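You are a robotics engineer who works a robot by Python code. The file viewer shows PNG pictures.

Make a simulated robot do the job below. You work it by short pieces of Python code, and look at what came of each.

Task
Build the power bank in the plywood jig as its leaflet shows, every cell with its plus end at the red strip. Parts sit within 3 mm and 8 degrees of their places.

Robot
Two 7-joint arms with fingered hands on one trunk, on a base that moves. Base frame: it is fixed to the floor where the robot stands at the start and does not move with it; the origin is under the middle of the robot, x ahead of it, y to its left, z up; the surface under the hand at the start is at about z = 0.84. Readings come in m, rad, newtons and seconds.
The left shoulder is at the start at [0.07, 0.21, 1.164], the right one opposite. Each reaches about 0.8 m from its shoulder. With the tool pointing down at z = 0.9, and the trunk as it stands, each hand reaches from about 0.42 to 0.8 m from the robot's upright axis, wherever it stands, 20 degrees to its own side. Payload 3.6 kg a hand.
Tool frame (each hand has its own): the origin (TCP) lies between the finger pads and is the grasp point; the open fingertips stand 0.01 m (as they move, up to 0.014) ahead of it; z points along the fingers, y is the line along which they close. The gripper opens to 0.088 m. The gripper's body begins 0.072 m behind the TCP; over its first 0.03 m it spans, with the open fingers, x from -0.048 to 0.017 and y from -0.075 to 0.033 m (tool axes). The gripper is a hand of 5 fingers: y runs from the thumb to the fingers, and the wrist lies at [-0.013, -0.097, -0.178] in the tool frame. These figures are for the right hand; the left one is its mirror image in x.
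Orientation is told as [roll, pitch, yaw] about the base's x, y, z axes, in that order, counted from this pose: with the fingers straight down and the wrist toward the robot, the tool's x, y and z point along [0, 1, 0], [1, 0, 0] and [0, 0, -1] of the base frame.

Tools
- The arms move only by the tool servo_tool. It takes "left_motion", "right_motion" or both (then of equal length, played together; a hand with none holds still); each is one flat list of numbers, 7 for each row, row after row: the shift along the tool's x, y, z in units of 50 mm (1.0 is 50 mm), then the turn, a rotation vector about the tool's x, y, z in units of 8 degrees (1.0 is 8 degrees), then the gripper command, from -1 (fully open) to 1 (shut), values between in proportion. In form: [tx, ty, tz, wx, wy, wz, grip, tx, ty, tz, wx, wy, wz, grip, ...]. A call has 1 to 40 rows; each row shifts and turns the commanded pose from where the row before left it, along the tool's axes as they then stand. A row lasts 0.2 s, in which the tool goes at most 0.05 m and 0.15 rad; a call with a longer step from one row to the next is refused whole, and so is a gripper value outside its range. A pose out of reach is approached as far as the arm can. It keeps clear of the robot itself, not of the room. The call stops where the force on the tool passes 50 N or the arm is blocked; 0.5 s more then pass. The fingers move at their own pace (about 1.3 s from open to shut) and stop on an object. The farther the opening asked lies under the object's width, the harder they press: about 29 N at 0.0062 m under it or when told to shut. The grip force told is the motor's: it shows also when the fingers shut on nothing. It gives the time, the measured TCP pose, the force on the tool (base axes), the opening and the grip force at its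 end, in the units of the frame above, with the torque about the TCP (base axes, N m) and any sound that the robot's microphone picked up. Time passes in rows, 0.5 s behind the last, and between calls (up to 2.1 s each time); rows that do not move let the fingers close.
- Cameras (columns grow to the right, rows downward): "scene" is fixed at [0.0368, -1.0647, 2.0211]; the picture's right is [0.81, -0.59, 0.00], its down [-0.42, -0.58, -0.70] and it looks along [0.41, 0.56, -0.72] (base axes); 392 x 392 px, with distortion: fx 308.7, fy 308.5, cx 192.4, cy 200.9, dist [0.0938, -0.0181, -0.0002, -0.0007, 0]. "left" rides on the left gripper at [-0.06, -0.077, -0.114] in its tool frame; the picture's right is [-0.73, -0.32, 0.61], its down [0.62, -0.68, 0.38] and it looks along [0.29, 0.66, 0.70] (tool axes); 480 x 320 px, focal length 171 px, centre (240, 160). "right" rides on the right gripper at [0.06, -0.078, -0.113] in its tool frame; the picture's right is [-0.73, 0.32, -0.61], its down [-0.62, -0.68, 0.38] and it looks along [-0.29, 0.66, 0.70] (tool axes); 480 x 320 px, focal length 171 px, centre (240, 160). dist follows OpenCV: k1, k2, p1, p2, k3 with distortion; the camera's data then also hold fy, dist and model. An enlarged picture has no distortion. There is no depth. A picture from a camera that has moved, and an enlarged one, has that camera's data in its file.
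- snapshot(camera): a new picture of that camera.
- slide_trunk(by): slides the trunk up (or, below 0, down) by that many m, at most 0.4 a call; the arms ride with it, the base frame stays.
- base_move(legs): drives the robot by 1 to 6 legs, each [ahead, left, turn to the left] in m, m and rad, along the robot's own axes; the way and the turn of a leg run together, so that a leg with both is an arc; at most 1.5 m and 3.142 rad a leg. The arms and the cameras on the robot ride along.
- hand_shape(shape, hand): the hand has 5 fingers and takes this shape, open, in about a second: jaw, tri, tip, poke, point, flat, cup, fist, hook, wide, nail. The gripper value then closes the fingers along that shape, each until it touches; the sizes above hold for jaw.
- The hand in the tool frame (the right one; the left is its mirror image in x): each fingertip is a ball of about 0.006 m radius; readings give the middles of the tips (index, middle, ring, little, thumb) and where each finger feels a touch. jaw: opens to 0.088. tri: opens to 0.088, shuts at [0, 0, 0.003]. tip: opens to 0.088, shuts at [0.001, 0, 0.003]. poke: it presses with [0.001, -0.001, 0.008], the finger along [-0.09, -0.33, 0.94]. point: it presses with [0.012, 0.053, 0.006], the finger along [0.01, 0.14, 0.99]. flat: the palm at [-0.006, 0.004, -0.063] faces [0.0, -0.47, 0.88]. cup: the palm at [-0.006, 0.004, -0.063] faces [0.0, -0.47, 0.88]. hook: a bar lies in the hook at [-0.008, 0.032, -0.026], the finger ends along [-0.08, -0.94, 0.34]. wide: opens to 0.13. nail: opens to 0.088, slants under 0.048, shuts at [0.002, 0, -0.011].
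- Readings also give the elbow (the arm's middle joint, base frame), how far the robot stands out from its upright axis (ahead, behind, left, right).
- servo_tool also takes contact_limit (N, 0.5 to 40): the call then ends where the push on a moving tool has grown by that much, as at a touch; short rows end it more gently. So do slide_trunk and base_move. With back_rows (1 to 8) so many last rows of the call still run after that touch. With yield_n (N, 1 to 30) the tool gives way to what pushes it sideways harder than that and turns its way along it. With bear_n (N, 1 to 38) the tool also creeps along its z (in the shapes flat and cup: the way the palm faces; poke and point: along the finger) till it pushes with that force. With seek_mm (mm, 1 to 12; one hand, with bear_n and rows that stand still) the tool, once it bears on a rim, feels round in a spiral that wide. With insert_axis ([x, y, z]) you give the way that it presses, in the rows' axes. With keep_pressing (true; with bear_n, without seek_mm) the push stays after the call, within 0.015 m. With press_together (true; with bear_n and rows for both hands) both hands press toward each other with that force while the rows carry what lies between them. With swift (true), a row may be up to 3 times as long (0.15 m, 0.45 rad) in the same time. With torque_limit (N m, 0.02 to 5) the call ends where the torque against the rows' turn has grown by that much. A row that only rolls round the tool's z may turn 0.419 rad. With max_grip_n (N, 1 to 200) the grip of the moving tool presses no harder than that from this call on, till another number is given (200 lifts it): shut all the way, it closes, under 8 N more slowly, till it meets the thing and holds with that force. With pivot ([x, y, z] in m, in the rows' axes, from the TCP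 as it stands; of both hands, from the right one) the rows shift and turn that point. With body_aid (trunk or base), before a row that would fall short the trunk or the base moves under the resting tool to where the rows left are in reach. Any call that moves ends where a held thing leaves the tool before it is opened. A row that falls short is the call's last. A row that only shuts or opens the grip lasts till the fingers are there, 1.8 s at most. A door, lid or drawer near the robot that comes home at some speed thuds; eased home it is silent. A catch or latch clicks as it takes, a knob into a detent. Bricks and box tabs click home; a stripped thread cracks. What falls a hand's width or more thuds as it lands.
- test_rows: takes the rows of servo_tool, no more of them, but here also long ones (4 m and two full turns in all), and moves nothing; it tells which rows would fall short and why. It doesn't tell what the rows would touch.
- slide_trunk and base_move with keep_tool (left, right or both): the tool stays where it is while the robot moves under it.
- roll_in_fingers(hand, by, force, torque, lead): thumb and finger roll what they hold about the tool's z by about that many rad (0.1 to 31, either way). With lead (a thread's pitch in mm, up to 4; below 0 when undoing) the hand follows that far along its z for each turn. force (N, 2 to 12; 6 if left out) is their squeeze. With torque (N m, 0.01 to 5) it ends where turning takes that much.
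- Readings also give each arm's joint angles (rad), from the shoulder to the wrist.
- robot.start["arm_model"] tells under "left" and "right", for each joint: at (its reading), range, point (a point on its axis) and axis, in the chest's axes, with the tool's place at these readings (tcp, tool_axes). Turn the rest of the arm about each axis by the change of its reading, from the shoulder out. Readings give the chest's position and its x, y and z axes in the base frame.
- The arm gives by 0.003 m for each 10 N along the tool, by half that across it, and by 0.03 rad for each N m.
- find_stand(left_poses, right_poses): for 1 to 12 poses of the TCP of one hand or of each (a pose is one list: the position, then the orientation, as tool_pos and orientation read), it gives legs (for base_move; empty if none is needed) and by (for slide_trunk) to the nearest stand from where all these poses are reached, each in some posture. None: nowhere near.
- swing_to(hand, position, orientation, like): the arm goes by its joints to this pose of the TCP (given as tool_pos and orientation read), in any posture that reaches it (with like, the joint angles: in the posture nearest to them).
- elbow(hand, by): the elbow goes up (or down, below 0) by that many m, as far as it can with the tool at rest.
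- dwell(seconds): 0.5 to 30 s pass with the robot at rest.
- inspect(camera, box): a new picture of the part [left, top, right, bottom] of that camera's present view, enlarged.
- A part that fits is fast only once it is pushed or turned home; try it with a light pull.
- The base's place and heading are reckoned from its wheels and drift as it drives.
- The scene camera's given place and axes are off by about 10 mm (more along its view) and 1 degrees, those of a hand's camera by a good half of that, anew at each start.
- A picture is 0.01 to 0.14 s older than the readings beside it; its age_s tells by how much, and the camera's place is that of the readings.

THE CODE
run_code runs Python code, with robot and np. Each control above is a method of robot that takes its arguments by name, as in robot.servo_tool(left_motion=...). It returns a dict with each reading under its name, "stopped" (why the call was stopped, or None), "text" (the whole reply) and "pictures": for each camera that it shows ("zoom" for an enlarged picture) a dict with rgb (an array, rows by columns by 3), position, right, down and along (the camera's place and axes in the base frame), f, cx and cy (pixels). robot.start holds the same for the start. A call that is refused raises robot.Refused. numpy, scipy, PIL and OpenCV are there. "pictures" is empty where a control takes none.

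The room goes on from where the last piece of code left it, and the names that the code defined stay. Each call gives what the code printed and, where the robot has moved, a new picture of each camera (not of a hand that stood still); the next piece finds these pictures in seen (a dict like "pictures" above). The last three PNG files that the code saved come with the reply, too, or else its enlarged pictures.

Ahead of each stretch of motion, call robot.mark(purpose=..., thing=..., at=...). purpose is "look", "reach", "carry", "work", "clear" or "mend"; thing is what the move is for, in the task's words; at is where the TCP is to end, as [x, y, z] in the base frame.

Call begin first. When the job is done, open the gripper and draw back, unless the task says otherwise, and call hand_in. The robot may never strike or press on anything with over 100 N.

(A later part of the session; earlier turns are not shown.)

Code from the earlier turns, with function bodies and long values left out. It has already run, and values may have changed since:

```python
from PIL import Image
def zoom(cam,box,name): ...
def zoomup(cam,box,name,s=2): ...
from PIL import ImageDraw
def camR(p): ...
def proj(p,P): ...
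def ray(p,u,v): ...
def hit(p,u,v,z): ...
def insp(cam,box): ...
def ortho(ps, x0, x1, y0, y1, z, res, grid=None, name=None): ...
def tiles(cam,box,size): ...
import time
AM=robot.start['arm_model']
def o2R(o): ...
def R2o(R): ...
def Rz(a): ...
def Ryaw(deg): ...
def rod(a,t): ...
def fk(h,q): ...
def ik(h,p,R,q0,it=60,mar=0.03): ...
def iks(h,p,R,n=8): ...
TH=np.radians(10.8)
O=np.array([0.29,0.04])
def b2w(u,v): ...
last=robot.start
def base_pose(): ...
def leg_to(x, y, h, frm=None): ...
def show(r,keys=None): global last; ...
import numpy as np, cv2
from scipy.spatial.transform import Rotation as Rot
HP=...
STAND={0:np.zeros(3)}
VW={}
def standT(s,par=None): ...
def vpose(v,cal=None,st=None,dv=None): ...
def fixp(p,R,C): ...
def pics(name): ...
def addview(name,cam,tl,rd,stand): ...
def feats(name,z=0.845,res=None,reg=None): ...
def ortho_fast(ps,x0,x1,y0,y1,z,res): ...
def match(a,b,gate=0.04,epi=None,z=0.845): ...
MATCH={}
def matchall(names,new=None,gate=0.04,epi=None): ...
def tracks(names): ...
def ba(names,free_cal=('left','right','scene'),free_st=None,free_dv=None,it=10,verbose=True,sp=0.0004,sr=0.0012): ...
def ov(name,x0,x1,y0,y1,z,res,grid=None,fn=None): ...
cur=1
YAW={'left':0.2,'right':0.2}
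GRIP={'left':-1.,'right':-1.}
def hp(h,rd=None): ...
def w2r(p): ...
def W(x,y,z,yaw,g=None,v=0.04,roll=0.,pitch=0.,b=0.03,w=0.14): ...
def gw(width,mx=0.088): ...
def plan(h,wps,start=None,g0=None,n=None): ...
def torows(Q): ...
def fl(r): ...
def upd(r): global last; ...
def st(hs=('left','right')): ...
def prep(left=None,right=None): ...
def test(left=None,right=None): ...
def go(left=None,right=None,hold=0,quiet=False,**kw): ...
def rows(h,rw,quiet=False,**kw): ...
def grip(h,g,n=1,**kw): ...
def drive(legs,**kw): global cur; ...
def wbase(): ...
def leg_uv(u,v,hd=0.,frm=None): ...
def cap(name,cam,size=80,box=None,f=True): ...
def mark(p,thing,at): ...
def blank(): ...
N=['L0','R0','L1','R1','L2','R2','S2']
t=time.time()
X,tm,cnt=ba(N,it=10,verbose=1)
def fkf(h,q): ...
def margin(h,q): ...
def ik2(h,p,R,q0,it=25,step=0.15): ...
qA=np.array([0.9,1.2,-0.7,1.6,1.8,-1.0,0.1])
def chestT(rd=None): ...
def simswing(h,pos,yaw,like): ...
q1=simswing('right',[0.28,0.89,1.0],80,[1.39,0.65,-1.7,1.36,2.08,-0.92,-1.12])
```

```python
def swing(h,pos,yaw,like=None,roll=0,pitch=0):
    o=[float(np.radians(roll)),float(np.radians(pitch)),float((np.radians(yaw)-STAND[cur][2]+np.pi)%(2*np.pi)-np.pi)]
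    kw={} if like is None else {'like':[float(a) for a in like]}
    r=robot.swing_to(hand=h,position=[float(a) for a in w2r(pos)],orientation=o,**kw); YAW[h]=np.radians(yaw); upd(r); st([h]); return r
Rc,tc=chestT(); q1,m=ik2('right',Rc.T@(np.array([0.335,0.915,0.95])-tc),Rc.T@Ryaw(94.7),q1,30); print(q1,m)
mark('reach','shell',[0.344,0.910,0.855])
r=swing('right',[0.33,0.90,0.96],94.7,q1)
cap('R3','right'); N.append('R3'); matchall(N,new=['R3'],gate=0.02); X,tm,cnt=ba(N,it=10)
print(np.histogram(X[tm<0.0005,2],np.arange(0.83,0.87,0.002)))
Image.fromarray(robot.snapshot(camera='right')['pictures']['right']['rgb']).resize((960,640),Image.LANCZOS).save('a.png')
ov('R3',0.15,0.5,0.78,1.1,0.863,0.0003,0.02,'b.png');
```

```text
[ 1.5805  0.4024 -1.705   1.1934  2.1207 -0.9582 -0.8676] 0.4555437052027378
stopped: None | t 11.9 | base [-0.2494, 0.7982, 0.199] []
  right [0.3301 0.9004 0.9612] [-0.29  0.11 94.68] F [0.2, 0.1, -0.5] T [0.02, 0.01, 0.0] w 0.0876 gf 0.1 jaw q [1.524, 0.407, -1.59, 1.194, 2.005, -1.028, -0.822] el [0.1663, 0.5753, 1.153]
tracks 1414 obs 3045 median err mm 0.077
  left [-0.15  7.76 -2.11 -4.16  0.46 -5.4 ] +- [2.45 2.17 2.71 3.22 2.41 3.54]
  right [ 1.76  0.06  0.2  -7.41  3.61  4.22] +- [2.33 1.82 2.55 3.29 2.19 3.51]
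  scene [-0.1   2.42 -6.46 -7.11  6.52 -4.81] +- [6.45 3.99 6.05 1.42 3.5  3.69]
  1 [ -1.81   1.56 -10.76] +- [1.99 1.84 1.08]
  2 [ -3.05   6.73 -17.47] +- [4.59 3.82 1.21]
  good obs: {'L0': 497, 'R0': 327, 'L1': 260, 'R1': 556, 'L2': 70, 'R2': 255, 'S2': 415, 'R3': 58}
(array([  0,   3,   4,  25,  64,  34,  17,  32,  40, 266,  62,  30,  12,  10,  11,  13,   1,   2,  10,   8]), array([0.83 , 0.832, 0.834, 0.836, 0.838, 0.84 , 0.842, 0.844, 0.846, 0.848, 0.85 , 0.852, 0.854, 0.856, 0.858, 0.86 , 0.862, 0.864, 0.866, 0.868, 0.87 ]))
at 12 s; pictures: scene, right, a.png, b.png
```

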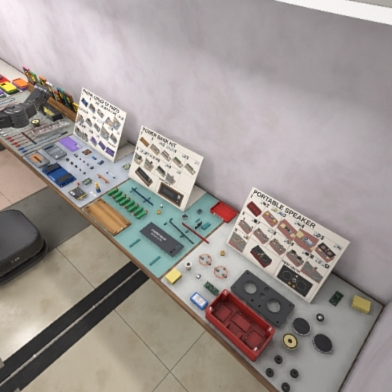

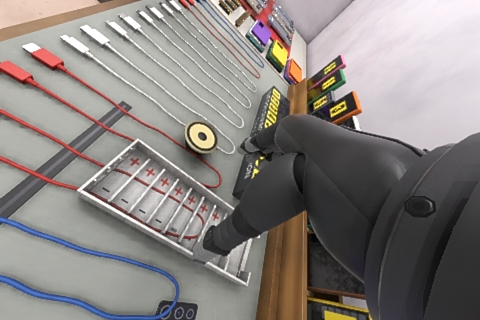

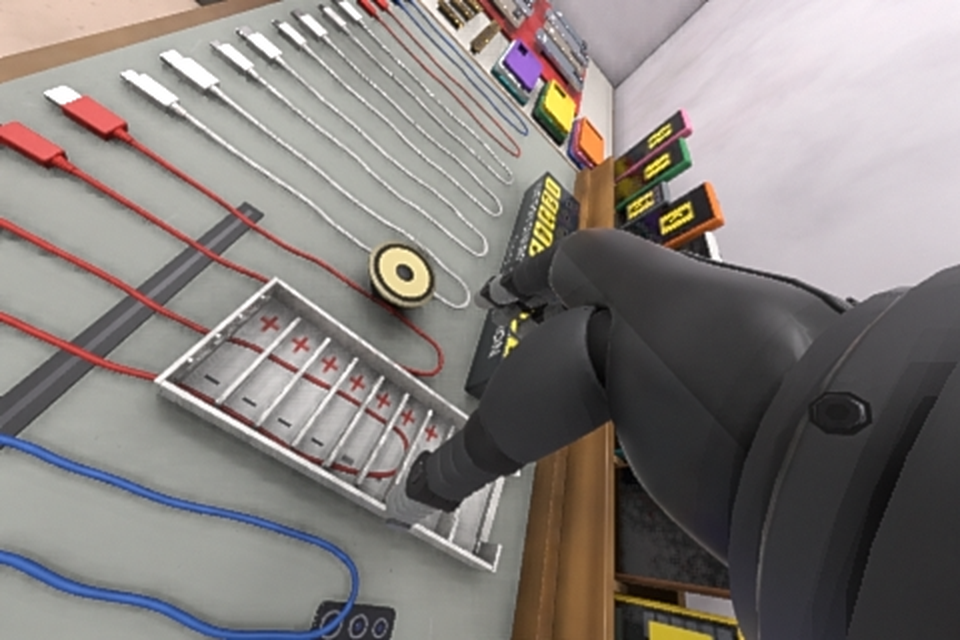

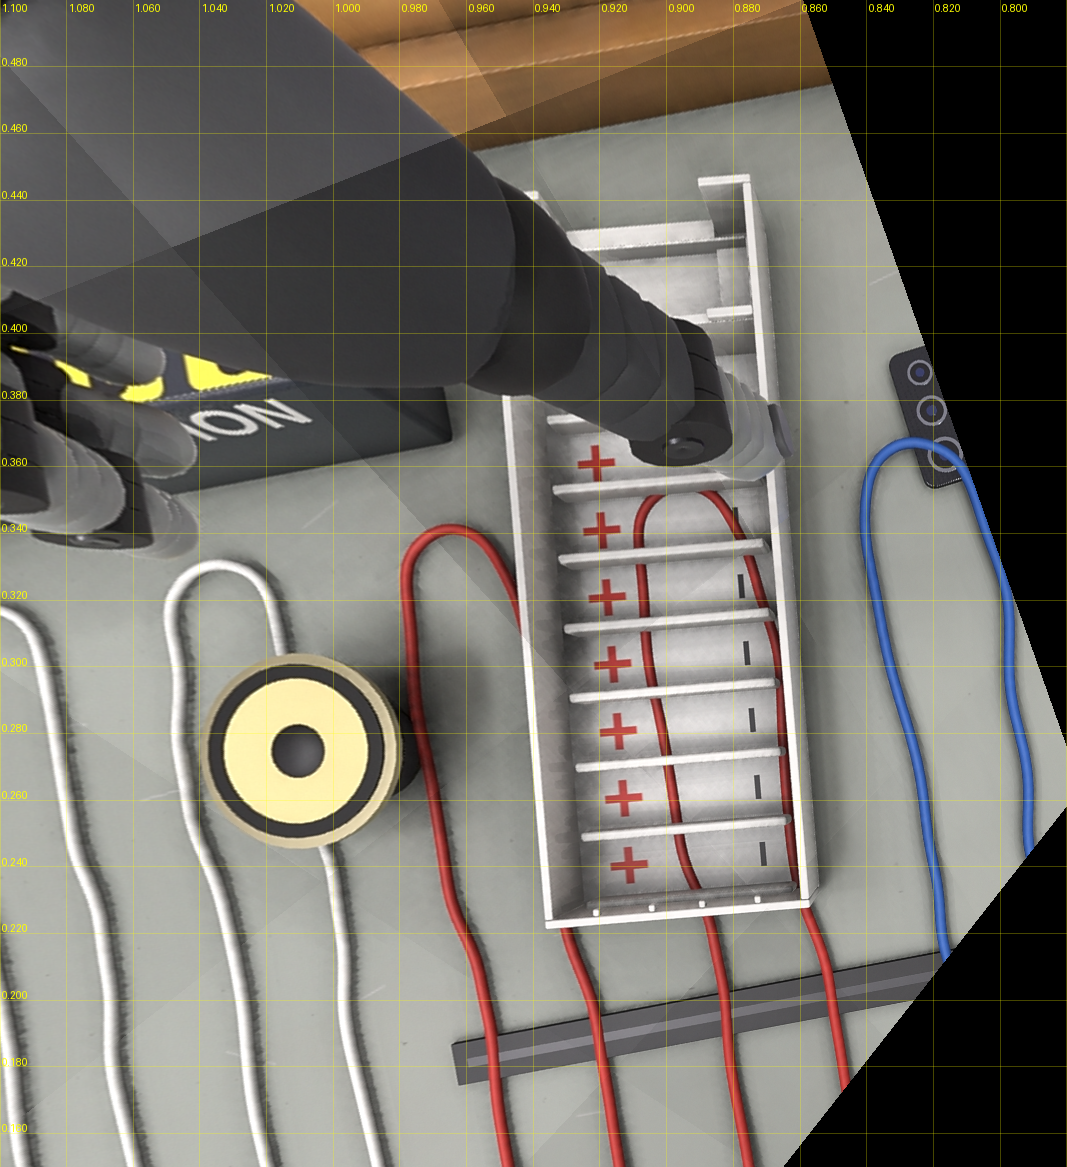

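```python
src=r'''
def patch(ps,x,y,z,hx,hy,res):
    return cv2.cvtColor(ortho_fast(ps,x-hx,x+hx,y-hy,y+hy,z,res),cv2.COLOR_RGB2GRAY).astype(np.float32)
def ncc(a,b):
    a=a-a.mean(); b=b-b.mean(); return float((a*b).sum()/np.sqrt((a*a).sum()*(b*b).sum()+1e-9))
def sweep(a,bs,x,y,z0,half=0.004,zs=np.arange(0.835,0.875,0.0004),res=0.0002):
    if isinstance(bs,str): bs=[bs]
    pa=pics(a); C=pa[0]['position']; d=np.array([x,y,z0])-C; out=[]
    for b in bs:
        pb=pics(b); sc=[]
        for z in zs:
            P=C+d*(z-C[2])/d[2]
            A=cv2.GaussianBlur(patch(pa,P[0],P[1],z,half,half,res),(0,0),1.5); B=cv2.GaussianBlur(patch(pb,P[0],P[1],z,half,half,res),(0,0),1.5)
            sc.append(ncc(A,B))
        k=int(np.argmax(sc)); out.append((b,C+d*(zs[k]-C[2])/d[2],round(sc[k],2)))
    return out
def tri(obs):
    A=np.zeros((3,3)); b=np.zeros(3); L=[]
    for n,P in obs:
        C=vpose(VW[n])[1]; d=np.array(P,float)-C; d/=np.linalg.norm(d); M=np.eye(3)-np.outer(d,d); A+=M; b+=M@C; L.append((M,C))
    X=np.linalg.solve(A,b); return X,[round(1e3*float(np.linalg.norm(M@(X-C))),2) for M,C in L]
def atz(n,P,z):
    C=vpose(VW[n])[1]; d=np.array(P,float)-C; return C+d*(z-C[2])/d[2]
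def fo(name,F,u0,u1,v0,v1,z,res,grid=None,fn=None,ps=None,marks=None,gain=1.):
    # ortho picture in a frame F=(x,y,heading rad); labels in mm
    ps=ps or pics(name); R=Rz(F[2]); t=np.array([F[0],F[1],0])
    qs=[fixp(p,R.T@camR(p),R.T@(p['position']-t)) for p in ps]
    a=ortho_fast(qs,u0,u1,v0,v1,z,res)
    if gain!=1: a=(255*(a/255.)**(1/gain)).astype(np.uint8)
    im=Image.fromarray(a); W_,H_=im.size; d=ImageDraw.Draw(im,'RGBA')
    if grid:
        for x in np.arange(np.ceil(u0/grid-1e-6)*grid,u1,grid):
            r=(u1-x)/res; d.line([(0,r),(W_,r)],fill=(255,255,0,60)); d.text((2,r-11),'%.0f'%(x*1e3),fill=(255,255,0,255))
        for y in np.arange(np.ceil(v0/grid-1e-6)*grid,v1,grid):
            c=(v1-y)/res; d.line([(c,0),(c,H_)],fill=(255,255,0,60)); d.text((c+2,2),'%.0f'%(y*1e3),fill=(255,255,0,255))
    for m in (marks or []):
        m=np.atleast_2d(np.array(m,float))
        if m.shape[1]==3:
            C=qs[0]['position']; m=C+(m-C)*((z-C[2])/(m[:,2]-C[2]))[:,None]
        pts=[((v1-p[1])/res,(u1-p[0])/res) for p in m]
        if len(pts)==1: c,r=pts[0]; d.line([(c-6,r),(c+6,r)],fill=(255,0,255,255)); d.line([(c,r-6),(c,r+6)],fill=(255,0,255,255))
        else: d.line(pts,fill=(255,0,255,200))
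    if fn: im.save(fn)
    return im
def F2w(F,u,v,z=0.): return Rz(F[2])@np.array([u,v,z])+np.array([F[0],F[1],0])
def w2F(F,P): return Rz(F[2]).T@(np.array(P,float)-np.array([F[0],F[1],0]))
def stack(ims,fn,ax=0):
    ims=[np.array(i) for i in ims]; m=max(i.shape[1-ax] for i in ims)
    ims=[np.pad(i,((0,4),(0,m-i.shape[1]),(0,0)) if ax==0 else ((0,m-i.shape[0]),(0,4),(0,0))) for i in ims]
    Image.fromarray(np.concatenate(ims,ax)).save(fn)
'''
open('ms_src.py','w').write(src); exec(src)
for nm,(x,y) in dict(nl=(0.2225,0.935),nr=(0.2285,0.858),fr=(0.446,0.876),plus=(0.2805,0.9145),minus=(0.284,0.874),rib=(0.2695,0.926),bar=(0.1865,0.9635)).items():
    print(nm,sweep('R3',['R2','L1'],x,y,0.863,0.003))
```

```text
nl [('R2', array([0.2238, 0.9323, 0.8682]), 0.61), ('L1', array([0.2237, 0.9325, 0.8678]), 0.44)]
nr [('R2', array([0.2224, 0.8624, 0.835 ]), -0.01), ('L1', array([0.2292, 0.8575, 0.8662]), 0.42)]
fr [('R2', array([0.4621, 0.8808, 0.843 ]), 0.47), ('L1', array([0.4366, 0.8732, 0.8746]), 0.06)]
plus [('R2', array([0.2808, 0.9199, 0.8502]), 0.54), ('L1', array([0.2804, 0.9121, 0.8686]), 0.4)]
minus [('R2', array([0.2844, 0.8761, 0.8538]), 0.68), ('L1', array([0.2841, 0.8747, 0.8598]), 0.43)]
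rib [('R2', array([0.2688, 0.9388, 0.8362]), 0.68), ('L1', array([0.2688, 0.9386, 0.8366]), 0.72)]
bar [('R2', array([0.1803, 0.9732, 0.8482]), 0.49), ('L1', array([0.187 , 0.9627, 0.8642]), 0.74)]
at 12 s; pictures: none, as the robot has not moved
```

```python
F0=(0,0,0)
stack([fo(n,F0,0.14,0.40,0.80,1.0,0.841,0.0004,0.02) for n in ['R2','R3','L1']],'a.png',1)
print({k:len(v) for k,v in MATCH.items() if 'R3' in k})
```

```text
{('L0', 'R3'): 10, ('R0', 'R3'): 0, ('L1', 'R3'): 40, ('R1', 'R3'): 14, ('L2', 'R3'): 3, ('R2', 'R3'): 41, ('S2', 'R3'): 36}
at 12 s; pictures: a.png
```

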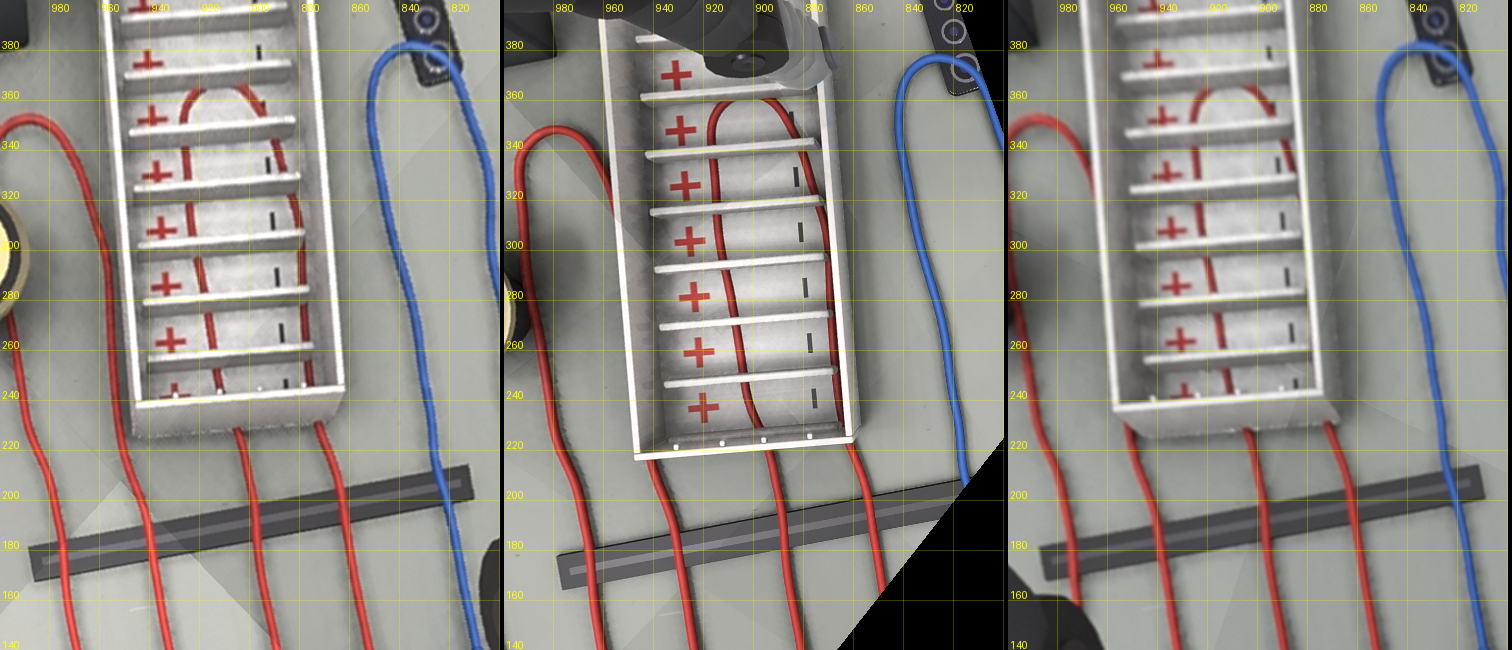

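```python
src=r'''
ORT={}; PT={}
def mkort(name,z=0.843,res=0.0004):
    v=VW[name]; ps=pics(name); R,C=vpose(v); h=C[2]-z
    if v['cam']=='scene': x0,x1,y0,y1=(0.0,1.0,-1.05,1.3)
    else:
        rr=min(2.0*h,0.7); x0,x1,y0,y1=(max(C[0]-rr,-0.05),min(C[0]+rr,1.0),C[1]-rr,C[1]+rr)
    x1=np.round(x1/res)*res; y1=np.round(y1/res)*res
    im=ortho_fast(ps,x0,x1,y0,y1,z,res); m=(im.sum(2)>0); H_,W_=m.shape
    Pg=np.stack(np.meshgrid(x1-(np.arange(0,H_,4)+2)*res,y1-(np.arange(0,W_,4)+2)*res,indexing='ij'),-1); Pg=np.concatenate([Pg,np.full(Pg.shape[:2]+(1,),z)],-1)
    uu=(Pg[...,0]-O[0])*np.cos(TH)+(Pg[...,1]-O[1])*np.sin(TH); ok=(uu>-0.085)&(uu<0.5)
    if v['cam']!='scene':
        q=(Pg-C)@R; u=240+171.1*q[...,0]/q[...,2]; w=160+171.1*q[...,1]/q[...,2]
        if v['cam']=='left': u=480-u
        hm=np.zeros((320,480),np.uint8); cv2.fillPoly(hm,[HP.astype(np.int32)],1)
        ok&=hm[np.clip(w,0,319).astype(int),np.clip(u,0,479).astype(int)]==0
    m&=cv2.resize(ok.astype(np.uint8),(ok.shape[1]*4,ok.shape[0]*4),interpolation=cv2.INTER_NEAREST)[:H_,:W_]>0
    ORT[name]=dict(im=cv2.GaussianBlur(im,(0,0),1.1),m=cv2.erode(m.astype(np.uint8),np.ones((29,29),np.uint8),borderValue=0),x1=x1,y1=y1,res=res,z=z,R=R,C=C)
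def o_q(o,c,r):
    P=np.array([o['x1']-(r+.5)*o['res'],o['y1']-(c+.5)*o['res'],o['z']]); q=(P-o['C'])@o['R']; return q/np.linalg.norm(q)
def o_P(name,q):
    R,C=vpose(VW[name]); d=R@q; return C+d*(ORT[name]['z']-C[2])/d[2]
def o_px(name,P):
    R,C=vpose(VW[name]); o=ORT[name]; d=o['R']@(R.T@(P-C)); P=o['C']+d*(o['z']-o['C'][2])/d[2]
    return (o['y1']-P[1])/o['res']-.5,(o['x1']-P[0])/o['res']-.5
def ptracks(a,others,gate=0.006,nmax=500,thr=0.88,hw=12,excl=None):
    A=ORT[a]; g=cv2.cvtColor(A['im'],cv2.COLOR_RGB2GRAY)
    cs=cv2.goodFeaturesToTrack(g,nmax,0.004,14,mask=A['m'],blockSize=11); out=[]; G=int(gate/A['res'])
    for c,r in cs[:,0].astype(int):
        T=A['im'][r-hw:r+hw+1,c-hw:c+hw+1]; qa=o_q(A,c,r); P=o_P(a,qa); t=[(a,qa,0.002)]
        if excl is not None and excl(P): continue
        for b in others:
            if b==a or (VW[a]['cam']=='scene' and VW[b]['cam']=='scene'): continue
            B=ORT[b]; cb,rb=o_px(b,P); cb=int(round(cb)); rb=int(round(rb)); H_,W_=B['m'].shape
            if not(hw+G<=cb<W_-hw-G and hw+G<=rb<H_-hw-G) or not B['m'][rb,cb]: continue
            S=cv2.matchTemplate(B['im'][rb-hw-G:rb+hw+G+1,cb-hw-G:cb+hw+G+1],T,cv2.TM_CCOEFF_NORMED)
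            i,j=np.unravel_index(S.argmax(),S.shape); s=S[i,j]
            if s<thr or min(i,j)<2 or max(i,j)>2*G-2: continue
            S2=S.copy(); S2[max(0,i-5):i+6,max(0,j-5):j+6]=-1
            if S2.max()>s-0.06: continue
            Hh=np.array([[S[i+1,j]+S[i-1,j]-2*s,(S[i+1,j+1]+S[i-1,j-1]-S[i+1,j-1]-S[i-1,j+1])/4],[0,S[i,j+1]+S[i,j-1]-2*s]]); Hh[1,0]=Hh[0,1]
            ev=-np.linalg.eigvalsh(Hh).max()
            if ev<0.008: continue
            dd=-np.linalg.solve(Hh,[(S[i+1,j]-S[i-1,j])/2,(S[i,j+1]-S[i,j-1])/2])
            if np.abs(dd).max()>1: continue
            t.append((b,o_q(B,cb-G+j+dd[1],rb-G+i+dd[0]),0.001+0.06*(1-s)))
        if len(t)>1: out.append(t)
    PT[a]=out; return len(out),sum(len(t)-1 for t in out)
USE_SIFT=False
_tracks=globals().get('_tracks',tracks)
def tracks(names):
    T=[[o for o in t if o[0] in names] for k in PT for t in PT[k]]
    return [t for t in T if len(t)>1]+(_tracks(names) if USE_SIFT else [])
def cap(name,cam,size=80,box=None,f=True):
    tl=tiles(cam,box or ([0,0,480,320] if cam!='scene' else [0,100,392,392]),size if cam!='scene' else 66)
    addview(name,cam,tl,last,cur if cam!='scene' else 0)
    if f: mkort(name)
'''
open('pt_src.py','w').write(src); exec(src)
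s=open('ba_src.py').read()
s=s[s.index('def ba('):s.index('def ov(')].replace("c=max(1.0,np.median(en)*1.5); ","c=max(1.0,np.median(en)*1.5,c0*0.5**k); ").replace("sr=0.0012):","sr=0.0012,c0=20):").replace("wz=1/0.05**2*0.3","wz=1/0.03**2*0.3")
open('ba2_src.py','w').write(s); exec(s)
t=time.time()
for n in N: mkort(n)
for n in N:
    if n!='S2': print(n,ptracks(n,N,gate=0.014))
print(time.time()-t)
X,tm,cnt=ba(N,it=12,verbose=2); print(time.time()-t)
print(np.histogram(X[(tm<0.0005)&(cnt>2),2],np.arange(0.83,0.87,0.002)))
stack([fo(n,F0,0.14,0.40,0.80,1.0,0.841,0.0004,0.02) for n in ['R2','R3','L1']],'a.png',1)
```

```text
L0 (156, 260)
R0 (110, 162)
L1 (182, 343)
R1 (153, 294)
L2 (90, 121)
R2 (187, 300)
R3 (93, 167)
56.97270965576172
tracks 971 obs 2618 median err mm 0.069
  left [ 2.95  0.54 -0.76 -5.35  4.33 -0.19] +- [2.4  1.57 2.64 3.14 2.2  3.52]
  right [  7.31   1.87   3.43 -12.43   3.19   7.11] +- [2.27 1.6  2.43 3.11 2.08 3.5 ]
  scene [  4.29   6.56 -11.31  -8.64   7.31   1.24] +- [6.39 3.46 4.66 0.99 3.46 3.61]
  1 [ -1.83   1.93 -10.78] +- [1.92 1.48 1.06]
  2 [  0.7    8.29 -19.12] +- [4.51 2.84 1.09]
  L0 [-0.52  0.64  0.07 -0.25 -0.14 -0.68] +- [0.36 0.35 0.31 0.8  0.89 0.93]
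  R0 [ 0.53 -0.63 -0.31  0.01 -0.07 -1.35] +- [0.35 0.35 0.32 0.85 0.89 0.91]
  L1 [ 0.11 -0.48  0.71  0.9  -3.42  0.06] +- [0.35 0.35 0.29 0.78 0.82 0.93]
  R1 [-0.11  0.48 -0.13  0.69  0.63  0.05] +- [0.35 0.35 0.27 0.71 0.78 0.91]
  L2 [ 0.52 -0.06 -0.79 -0.69  3.69  0.64] +- [0.35 0.36 0.36 0.92 0.94 0.95]
  R2 [-0.56  0.01  0.34 -0.35  0.05  1.87] +- [0.35 0.36 0.33 0.75 0.81 0.76]
  R3 [ 0.03  0.05  0.11  0.47 -0.41 -0.72] +- [0.4  0.4  0.39 1.02 1.11 0.79]
  good obs: {'L0': 296, 'R0': 176, 'L1': 418, 'R1': 371, 'L2': 161, 'R2': 428, 'S2': 292, 'R3': 166}
60.49312162399292
(array([ 0,  0,  0,  3, 57, 17, 11, 38, 64, 37,  6, 19,  0,  3,  2,  9,  0,  0,  0,  0]), array([0.83 , 0.832, 0.834, 0.836, 0.838, 0.84 , 0.842, 0.844, 0.846, 0.848, 0.85 , 0.852, 0.854, 0.856, 0.858, 0.86 , 0.862, 0.864, 0.866, 0.868, 0.87 ]))
at 12 s; pictures: a.png
```

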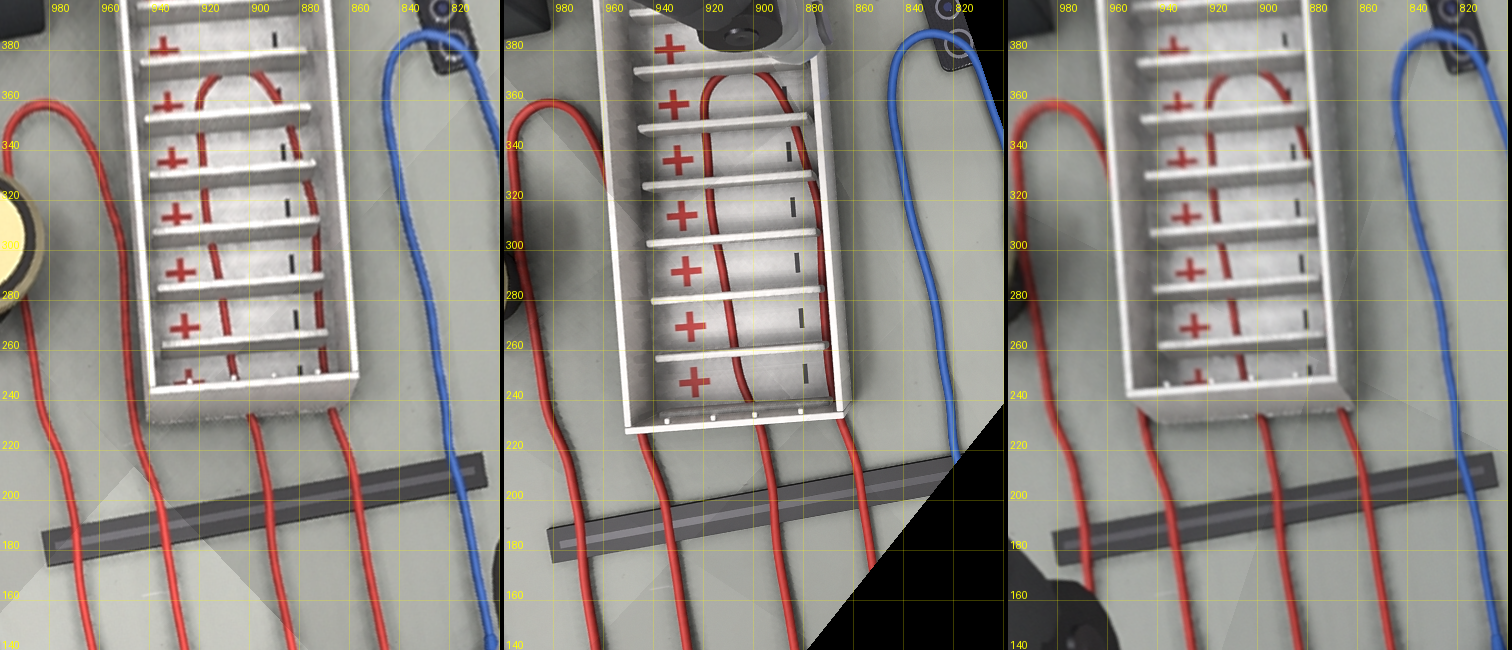

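```python
s=open('ba2_src.py').read().replace("sr=0.0012,c0","sr=0.002,c0"); open('ba2_src.py','w').write(s); exec(s)
X,tm,cnt=ba(N,it=6,verbose=1,c0=2)
print(np.histogram(X[(tm<0.0005)&(cnt>2),2],np.arange(0.83,0.87,0.002)))
for nm,(x,y) in dict(nl=(0.228,0.9505),nr=(0.234,0.8645),plus=(0.2915,0.927),minus=(0.295,0.882),rib=(0.2795,0.940),bar=(0.186,0.981),barmid=(0.1825,0.976)).items():
    print(nm,sweep('R3',['R2','L1'],x,y,0.841,0.003))
stack([fo(n,F0,0.22,0.47,0.85,0.97,0.864,0.00025,0.01) for n in ['R2','R3','L1']],'a.png',1)
```

```text
tracks 971 obs 2618 median err mm 0.069
  left [ 2.73  0.3  -0.72 -6.09  5.2  -0.75] +- [2.41 1.63 2.66 3.32 2.49 3.63]
  right [  7.3    1.75   3.63 -12.11   3.15   6.05] +- [2.27 1.66 2.44 3.26 2.29 3.58]
  scene [  3.07   5.57 -10.46  -9.05   7.82   1.33] +- [6.42 3.8  5.01 1.29 3.51 3.67]
  1 [ -1.84   2.05 -11.68] +- [1.96 1.6  1.47]
  2 [  0.85   8.77 -21.33] +- [4.54 3.09 1.49]
  good obs: {'L0': 296, 'R0': 176, 'L1': 412, 'R1': 374, 'L2': 165, 'R2': 422, 'S2': 294, 'R3': 165}
(array([ 0,  0,  0,  2, 58, 18, 13, 34, 61, 42,  6, 19,  0,  3,  2,  9,  0,  0,  0,  0]), array([0.83 , 0.832, 0.834, 0.836, 0.838, 0.84 , 0.842, 0.844, 0.846, 0.848, 0.85 , 0.852, 0.854, 0.856, 0.858, 0.86 , 0.862, 0.864, 0.866, 0.868, 0.87 ]))
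nl [('R2', array([0.2328, 0.9401, 0.861 ]), 0.91), ('L1', array([0.2329, 0.9399, 0.8614]), 0.88)]
nr [('R2', array([0.2383, 0.8614, 0.861 ]), 0.9), ('L1', array([0.2383, 0.8614, 0.861 ]), 0.89)]
plus [('R2', array([0.2915, 0.9275, 0.8398]), 0.97), ('L1', array([0.2915, 0.9275, 0.8398]), 0.93)]
minus [('R2', array([0.2951, 0.8823, 0.8398]), 0.99), ('L1', array([0.295 , 0.8822, 0.8402]), 0.97)]
rib [('R2', array([0.2797, 0.9362, 0.849 ]), 0.96), ('L1', array([0.2797, 0.9362, 0.849 ]), 0.96)]
bar [('R2', array([0.1855, 0.9818, 0.8398]), 0.98), ('L1', array([0.1853, 0.982 , 0.8394]), 0.93)]
barmid [('R2', array([0.1822, 0.9765, 0.8402]), 0.92), ('L1', array([0.1822, 0.9765, 0.8402]), 0.97)]
at 12 s; pictures: a.png
```

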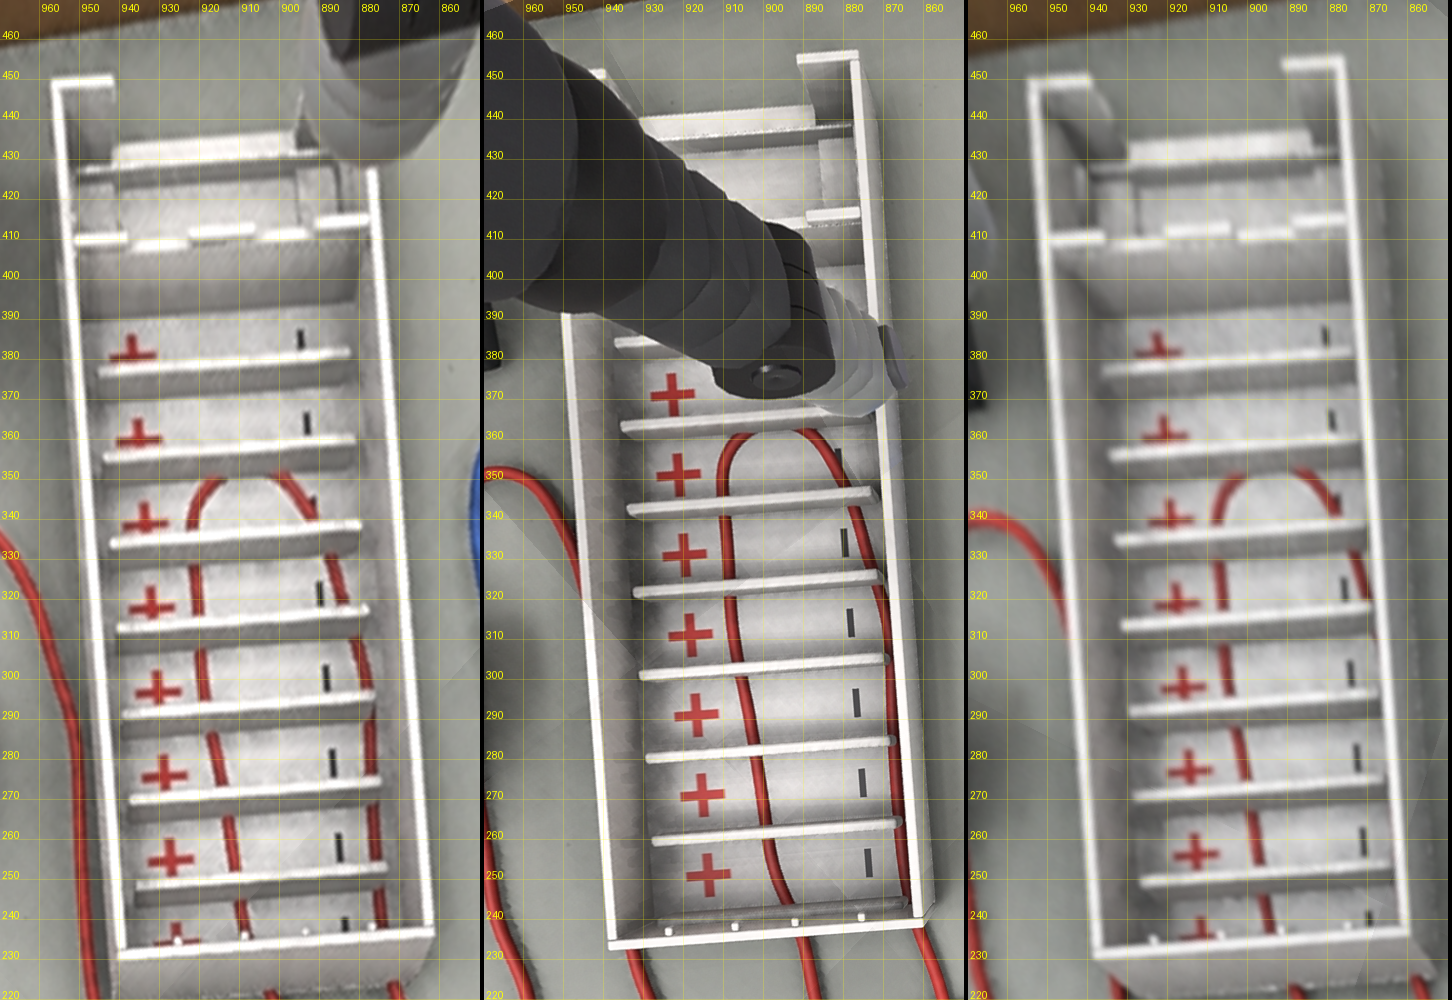

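```python
mark('reach','shell',[0.3463,0.909,0.853])
go(right=[W(0.3463,0.909,0.90,94.2,b=0.02),W(0.3463,0.909,0.876,94.2,v=0.02)])
go(right=[W(0.3463,0.909,0.853,94.2,v=0.008)],contact_limit=5)
cap('R4','right')
Image.fromarray(robot.snapshot(camera='right')['pictures']['right']['rgb']).resize((960,640),Image.LANCZOS).save('a.png')
```

```text
stopped: None | t 13.3 | base [-0.2494, 0.7982, 0.199] []
  right [0.3471 0.9071 0.8736] [ 0.4  -0.11 94.  ] F [-0.3, 0.9, 0.0] T [-0.03, -0.04, 0.02] w 0.0876 gf 0.1 jaw q [1.386, 0.319, -1.614, 0.998, 2.026, -0.962, -0.99] el [0.1642, 0.5968, 1.1071]
  err mm/deg right [ 0.82 -1.92 -2.4   0.4  -0.11 -0.2 ]
stopped: None | t 15.0 | base [-0.2494, 0.7982, 0.199] ['right_touch: [-, -, -, -, [0.0014, -0.0413, -0.0081]]']
  right [0.345  0.9096 0.8535] [ 0.    0.4  94.58] F [0.1, -0.3, 0.9] T [-0.04, 0.03, -0.01] w 0.0879 gf 0.0 jaw q [1.347, 0.298, -1.611, 0.967, 2.009, -0.946, -1.019] el [0.1615, 0.6052, 1.0962]
  err mm/deg right [-1.33  0.63  0.5   0.    0.4   0.38]
at 15 s; pictures: scene, right, a.png
```

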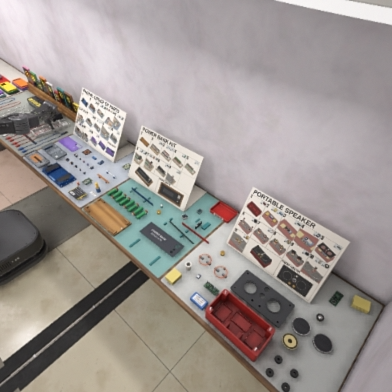

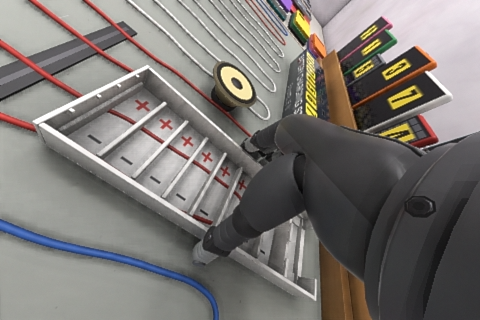

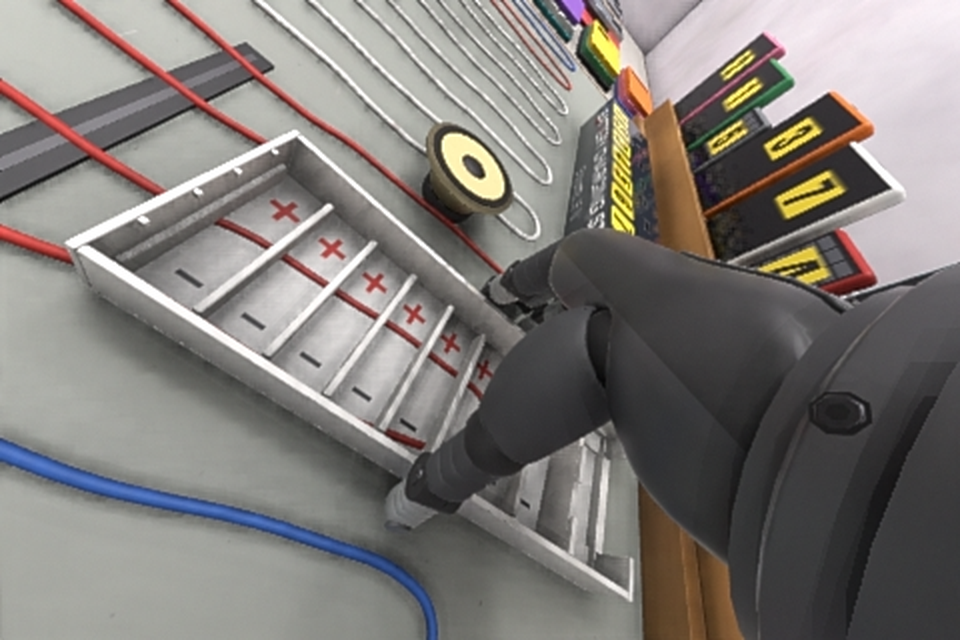

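```python
r=grip('right',0.0,max_grip_n=14); print(r['right_fingertips'])
x=hp('right')
mark('carry','shell',[0.29,0.04,0.86])
go(right=[W(x[0],x[1],0.885,94.4,v=0.01)])
cap('R5','right')
Image.fromarray(robot.snapshot(camera='right')['pictures']['right']['rgb']).resize((960,640),Image.LANCZOS).save('a.png')
```

```text
stopped: None | t 15.9 | base [-0.2494, 0.7982, 0.199] ['left_mean force: [-0.05, -0.12, -0.06]', 'right_mean force: [0.13, 0.01, 0.43]', 'right_touch: [[0.0052, 0.0381, 0.0029], [-0.0089, 0.037, 0.0025], [-0.0231, 0.0359, 0.0002], [-0.0366, 0.0367, -0.009], [0.0014, -0.0429, -0.0079]]']
  right [0.3448 0.9094 0.8536] [ 0.    0.4  94.58] F [-0.7, -0.6, 0.3] T [-0.06, -0.03, -0.04] w 0.0759 gf 14.5 jaw q [1.347, 0.3, -1.611, 0.969, 2.009, -0.946, -1.019] el [0.1615, 0.6052, 1.0962]
[[0.0048, 0.0413, 0.0038], [-0.0096, 0.0419, 0.0028], [-0.023, 0.0409, -0.0002], [-0.0363, 0.0394, -0.0113], [0.0009, -0.0491, 0.0022]]
stopped: None | t 17.5 | base [-0.2494, 0.7982, 0.199] ['right_touch: [[0.0049, 0.0371, 0.0041], [-0.0101, 0.0361, 0.004], [-0.0234, 0.0364, -0.0003], [-0.0359, 0.0353, -0.008], [0.0004, -0.0423, -0.0062]]']
  right [0.3448 0.9112 0.885 ] [-0.06 -0.11 94.18] F [-0.2, -1.2, -0.1] T [-0.01, -0.03, 0.03] w 0.0773 gf 14.5 jaw q [1.412, 0.325, -1.63, 1.026, 2.037, -0.955, -0.967] el [0.166, 0.5998, 1.1122]
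  err mm/deg right [ 0.04  1.8   0.   -0.06 -0.11 -0.22]
at 17 s; pictures: scene, right, a.png
```

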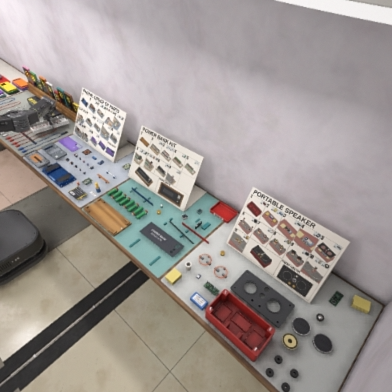

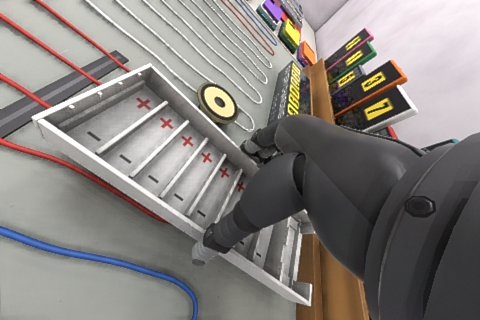

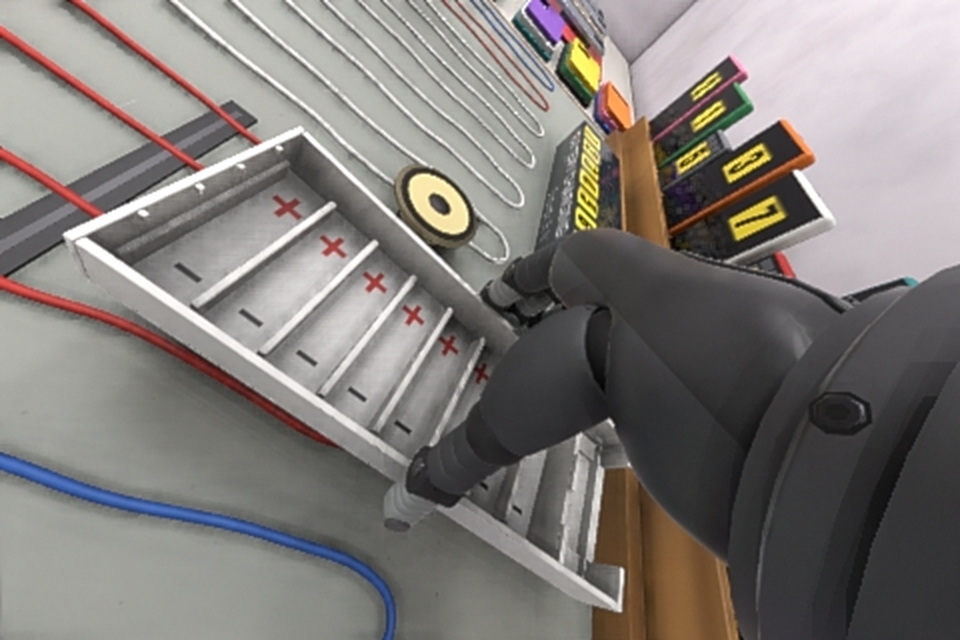

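```python
def shape(h,s):
    r=robot.hand_shape(shape=s,hand=h); GRIP[h]=-1.; upd(r); return r
pc=b2w(0.07,0.58); THd=np.degrees(TH)
wr=[W(0.335,0.905,0.96,92,b=0.04,v=0.025),W(pc[0],pc[1],1.0,THd,w=0.11)]
wl=[W(0.15,1.0,1.0,10.2,g=-0.2,b=0.06),W(0.195,0.896,0.915,10.2,g=gw(0.026))]
test(left=wl,right=wr)
```

```text
rows 17 left hand would fall short: row 14, 15, 16, 17 (row 14: joint 1, 2 at its end (1 is at the shoulder); short by 0.012 m and 0.0 rad; another posture of the arm reaches the last pose; with body_aid the robot looks for a place from which the rows are in reach)
left fingertips at the last pose, as now bent (base frame): [[0.242, 0.9, 0.914], [0.241, 0.914, 0.913], [0.238, 0.928, 0.916], [0.233, 0.94, 0.932], [0.144, 0.885, 0.915]]
right fingertips at the last pose, as now bent (base frame): [[0.292, 0.637, 0.996], [0.295, 0.622, 0.995], [0.297, 0.609, 0.999], [0.297, 0.596, 1.01], [0.204, 0.614, 0.998]]
at 17 s; pictures: scene
```

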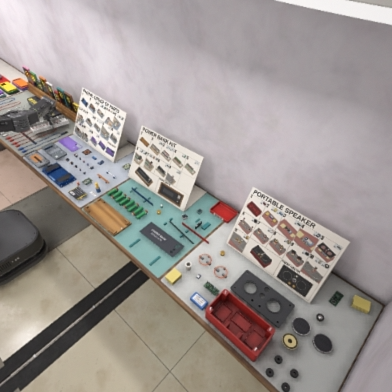

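```python
Rc,tc=chestT()
def best(h,pos,yaw,seeds=None,Rc_tc=None):
    Rc,tc=Rc_tc or chestT(); out=[]
    for s in seeds or [[1.41,0.67,-1.78,1.85,0.68,-1.15,1.46],[0.9,1.13,-1.15,1.82,0.8,-0.95,0.82],[1.39,0.65,-1.7,1.36,2.08,-0.92,-1.12]]:
        out.append(ik2(h,Rc.T@(np.array(pos)-tc),Rc.T@Ryaw(yaw),s,40))
    return max(out,key=lambda a:a[1])
for z in [0.92,0.84]: print(best('left',[0.2,0.905,z],10.2))
ql=simswing('left',[0.2,0.905,0.93],10.2,best('left',[0.2,0.905,0.93],10.2)[0])
```

```text
(array([ 2.039 ,  0.1384, -2.227 ,  2.0706,  1.0392, -1.112 ,  2.108 ]), np.float64(0.3016983188040132))
(array([ 1.7716,  0.1382, -2.2574,  1.9792,  0.8053, -1.181 ,  2.1522]), np.float64(0.2327390792764512))
q1 [ 2.0727  0.1391 -2.223   2.077   1.0712 -1.1006  2.0966] 0.3131209064130722
0.0 tcp [0.0257 1.3494 1.1194] wrist [-0.0701  1.3459  1.2982] elbow [-0.3565  1.3115  1.2488]
0.12 tcp [0.0756 1.3057 1.0673] wrist [-0.0217  1.3403  1.2418] elbow [-0.3107  1.3447  1.1955]
0.25 tcp [0.1267 1.2381 1.0317] wrist [0.0362 1.3026 1.2015] elbow [-0.2472  1.3614  1.1577]
0.38 tcp [0.1672 1.156  1.0105] wrist [0.0892 1.2387 1.1786] elbow [-0.174   1.3606  1.1401]
0.5 tcp [0.1905 1.0711 0.9968] wrist [0.126  1.1583 1.1683] elbow [-0.1003  1.3422  1.1436]
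0.62 tcp [0.1974 0.9957 0.9832] wrist [0.1412 1.0733 1.162 ] elbow [-0.0347  1.3072  1.1659]
0.75 tcp [0.1947 0.9398 0.9655] wrist [0.1367 0.9959 1.1517] elbow [0.0161 1.2578 1.2019]
0.88 tcp [0.1926 0.9094 0.9454] wrist [0.1204 0.9362 1.1331] elbow [0.0476 1.1968 1.2446]
1.0 tcp [0.2   0.905 0.93 ] wrist [0.1025 0.9002 1.1078] elbow [0.0584 1.1279 1.2864]
at 17 s; pictures: none, as the robot has not moved
```

```python
mark('carry','shell',[pc[0],pc[1],1.0])
go(right=wr)
cap('R6','right')
mark('reach','hold-down bar',[0.1967,0.894,0.843])
shape('left','nail')
r=swing('left',[0.195,0.897,0.93],10.2,ql); print(r['left_fingertips'])
cap('L3','left')
Image.fromarray(robot.snapshot(camera='left')['pictures']['left']['rgb']).resize((960,640),Image.LANCZOS).save('a.png'); st(['right'])
```

```text
stopped: None | t 21.3 | base [-0.2494, 0.7982, 0.199] ['right_touch: [[0.0051, 0.036, 0.0041], [-0.0089, 0.0365, 0.0044], [-0.0236, 0.0356, -0.0006], [-0.0362, 0.0348, -0.0066], [0.0004, -0.0435, -0.006]]']
  right [0.2491 0.6225 0.9976] [ 0.11 -0.17 11.15] F [-0.3, -1.1, -0.7] T [0.0, 0.0, 0.01] w 0.0773 gf 13.7 jaw q [1.925, 1.384, -1.932, 2.288, 1.073, -1.121, 1.023] el [0.0017, 0.3324, 1.1865]
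  err mm/deg right [-0.95 -0.33 -2.4   0.11 -0.17  0.35]
stopped: None | t 25.5 | base [-0.2494, 0.7983, 0.199] ['right_touch: [[0.0046, 0.0363, 0.004], [-0.011, 0.0362, 0.0034], [-0.0232, 0.0348, -0.0007], [-0.0356, 0.0343, -0.0065], [0.0007, -0.0441, -0.0067]]']
  left [0.1957 0.8975 0.9313] [-0.11  0.29 10.29] F [0.3, 0.2, -0.8] T [0.0, -0.01, 0.01] w 0.0878 gf 0.0 nail q [2.007, 0.208, -2.185, 2.087, 1.028, -1.141, 2.061] el [0.0456, 1.1155, 1.2782]
[[0.0009, 0.0493, 0.0018], [0.0064, -0.003, -0.0386], [0.0213, -0.006, -0.0459], [0.0307, -0.0069, -0.0524], [-0.0001, -0.0498, 0.0011]]
stopped: None | t 25.5 | base [-0.2494, 0.7983, 0.199] ['right_touch: [[0.0046, 0.0363, 0.004], [-0.011, 0.0362, 0.0034], [-0.0232, 0.0348, -0.0007], [-0.0356, 0.0343, -0.0065], [0.0007, -0.0441, -0.0067]]']
  right [0.2489 0.6225 0.9981] [ 0.   -0.06 11.27] F [0.6, -0.1, -1.4] T [0.0, -0.02, -0.04] w 0.0766 gf 14.1 jaw q [1.929, 1.382, -1.923, 2.295, 1.082, -1.134, 1.023] el [0.0021, 0.3334, 1.1849]
at 25 s; pictures: scene, right, left, a.png
```

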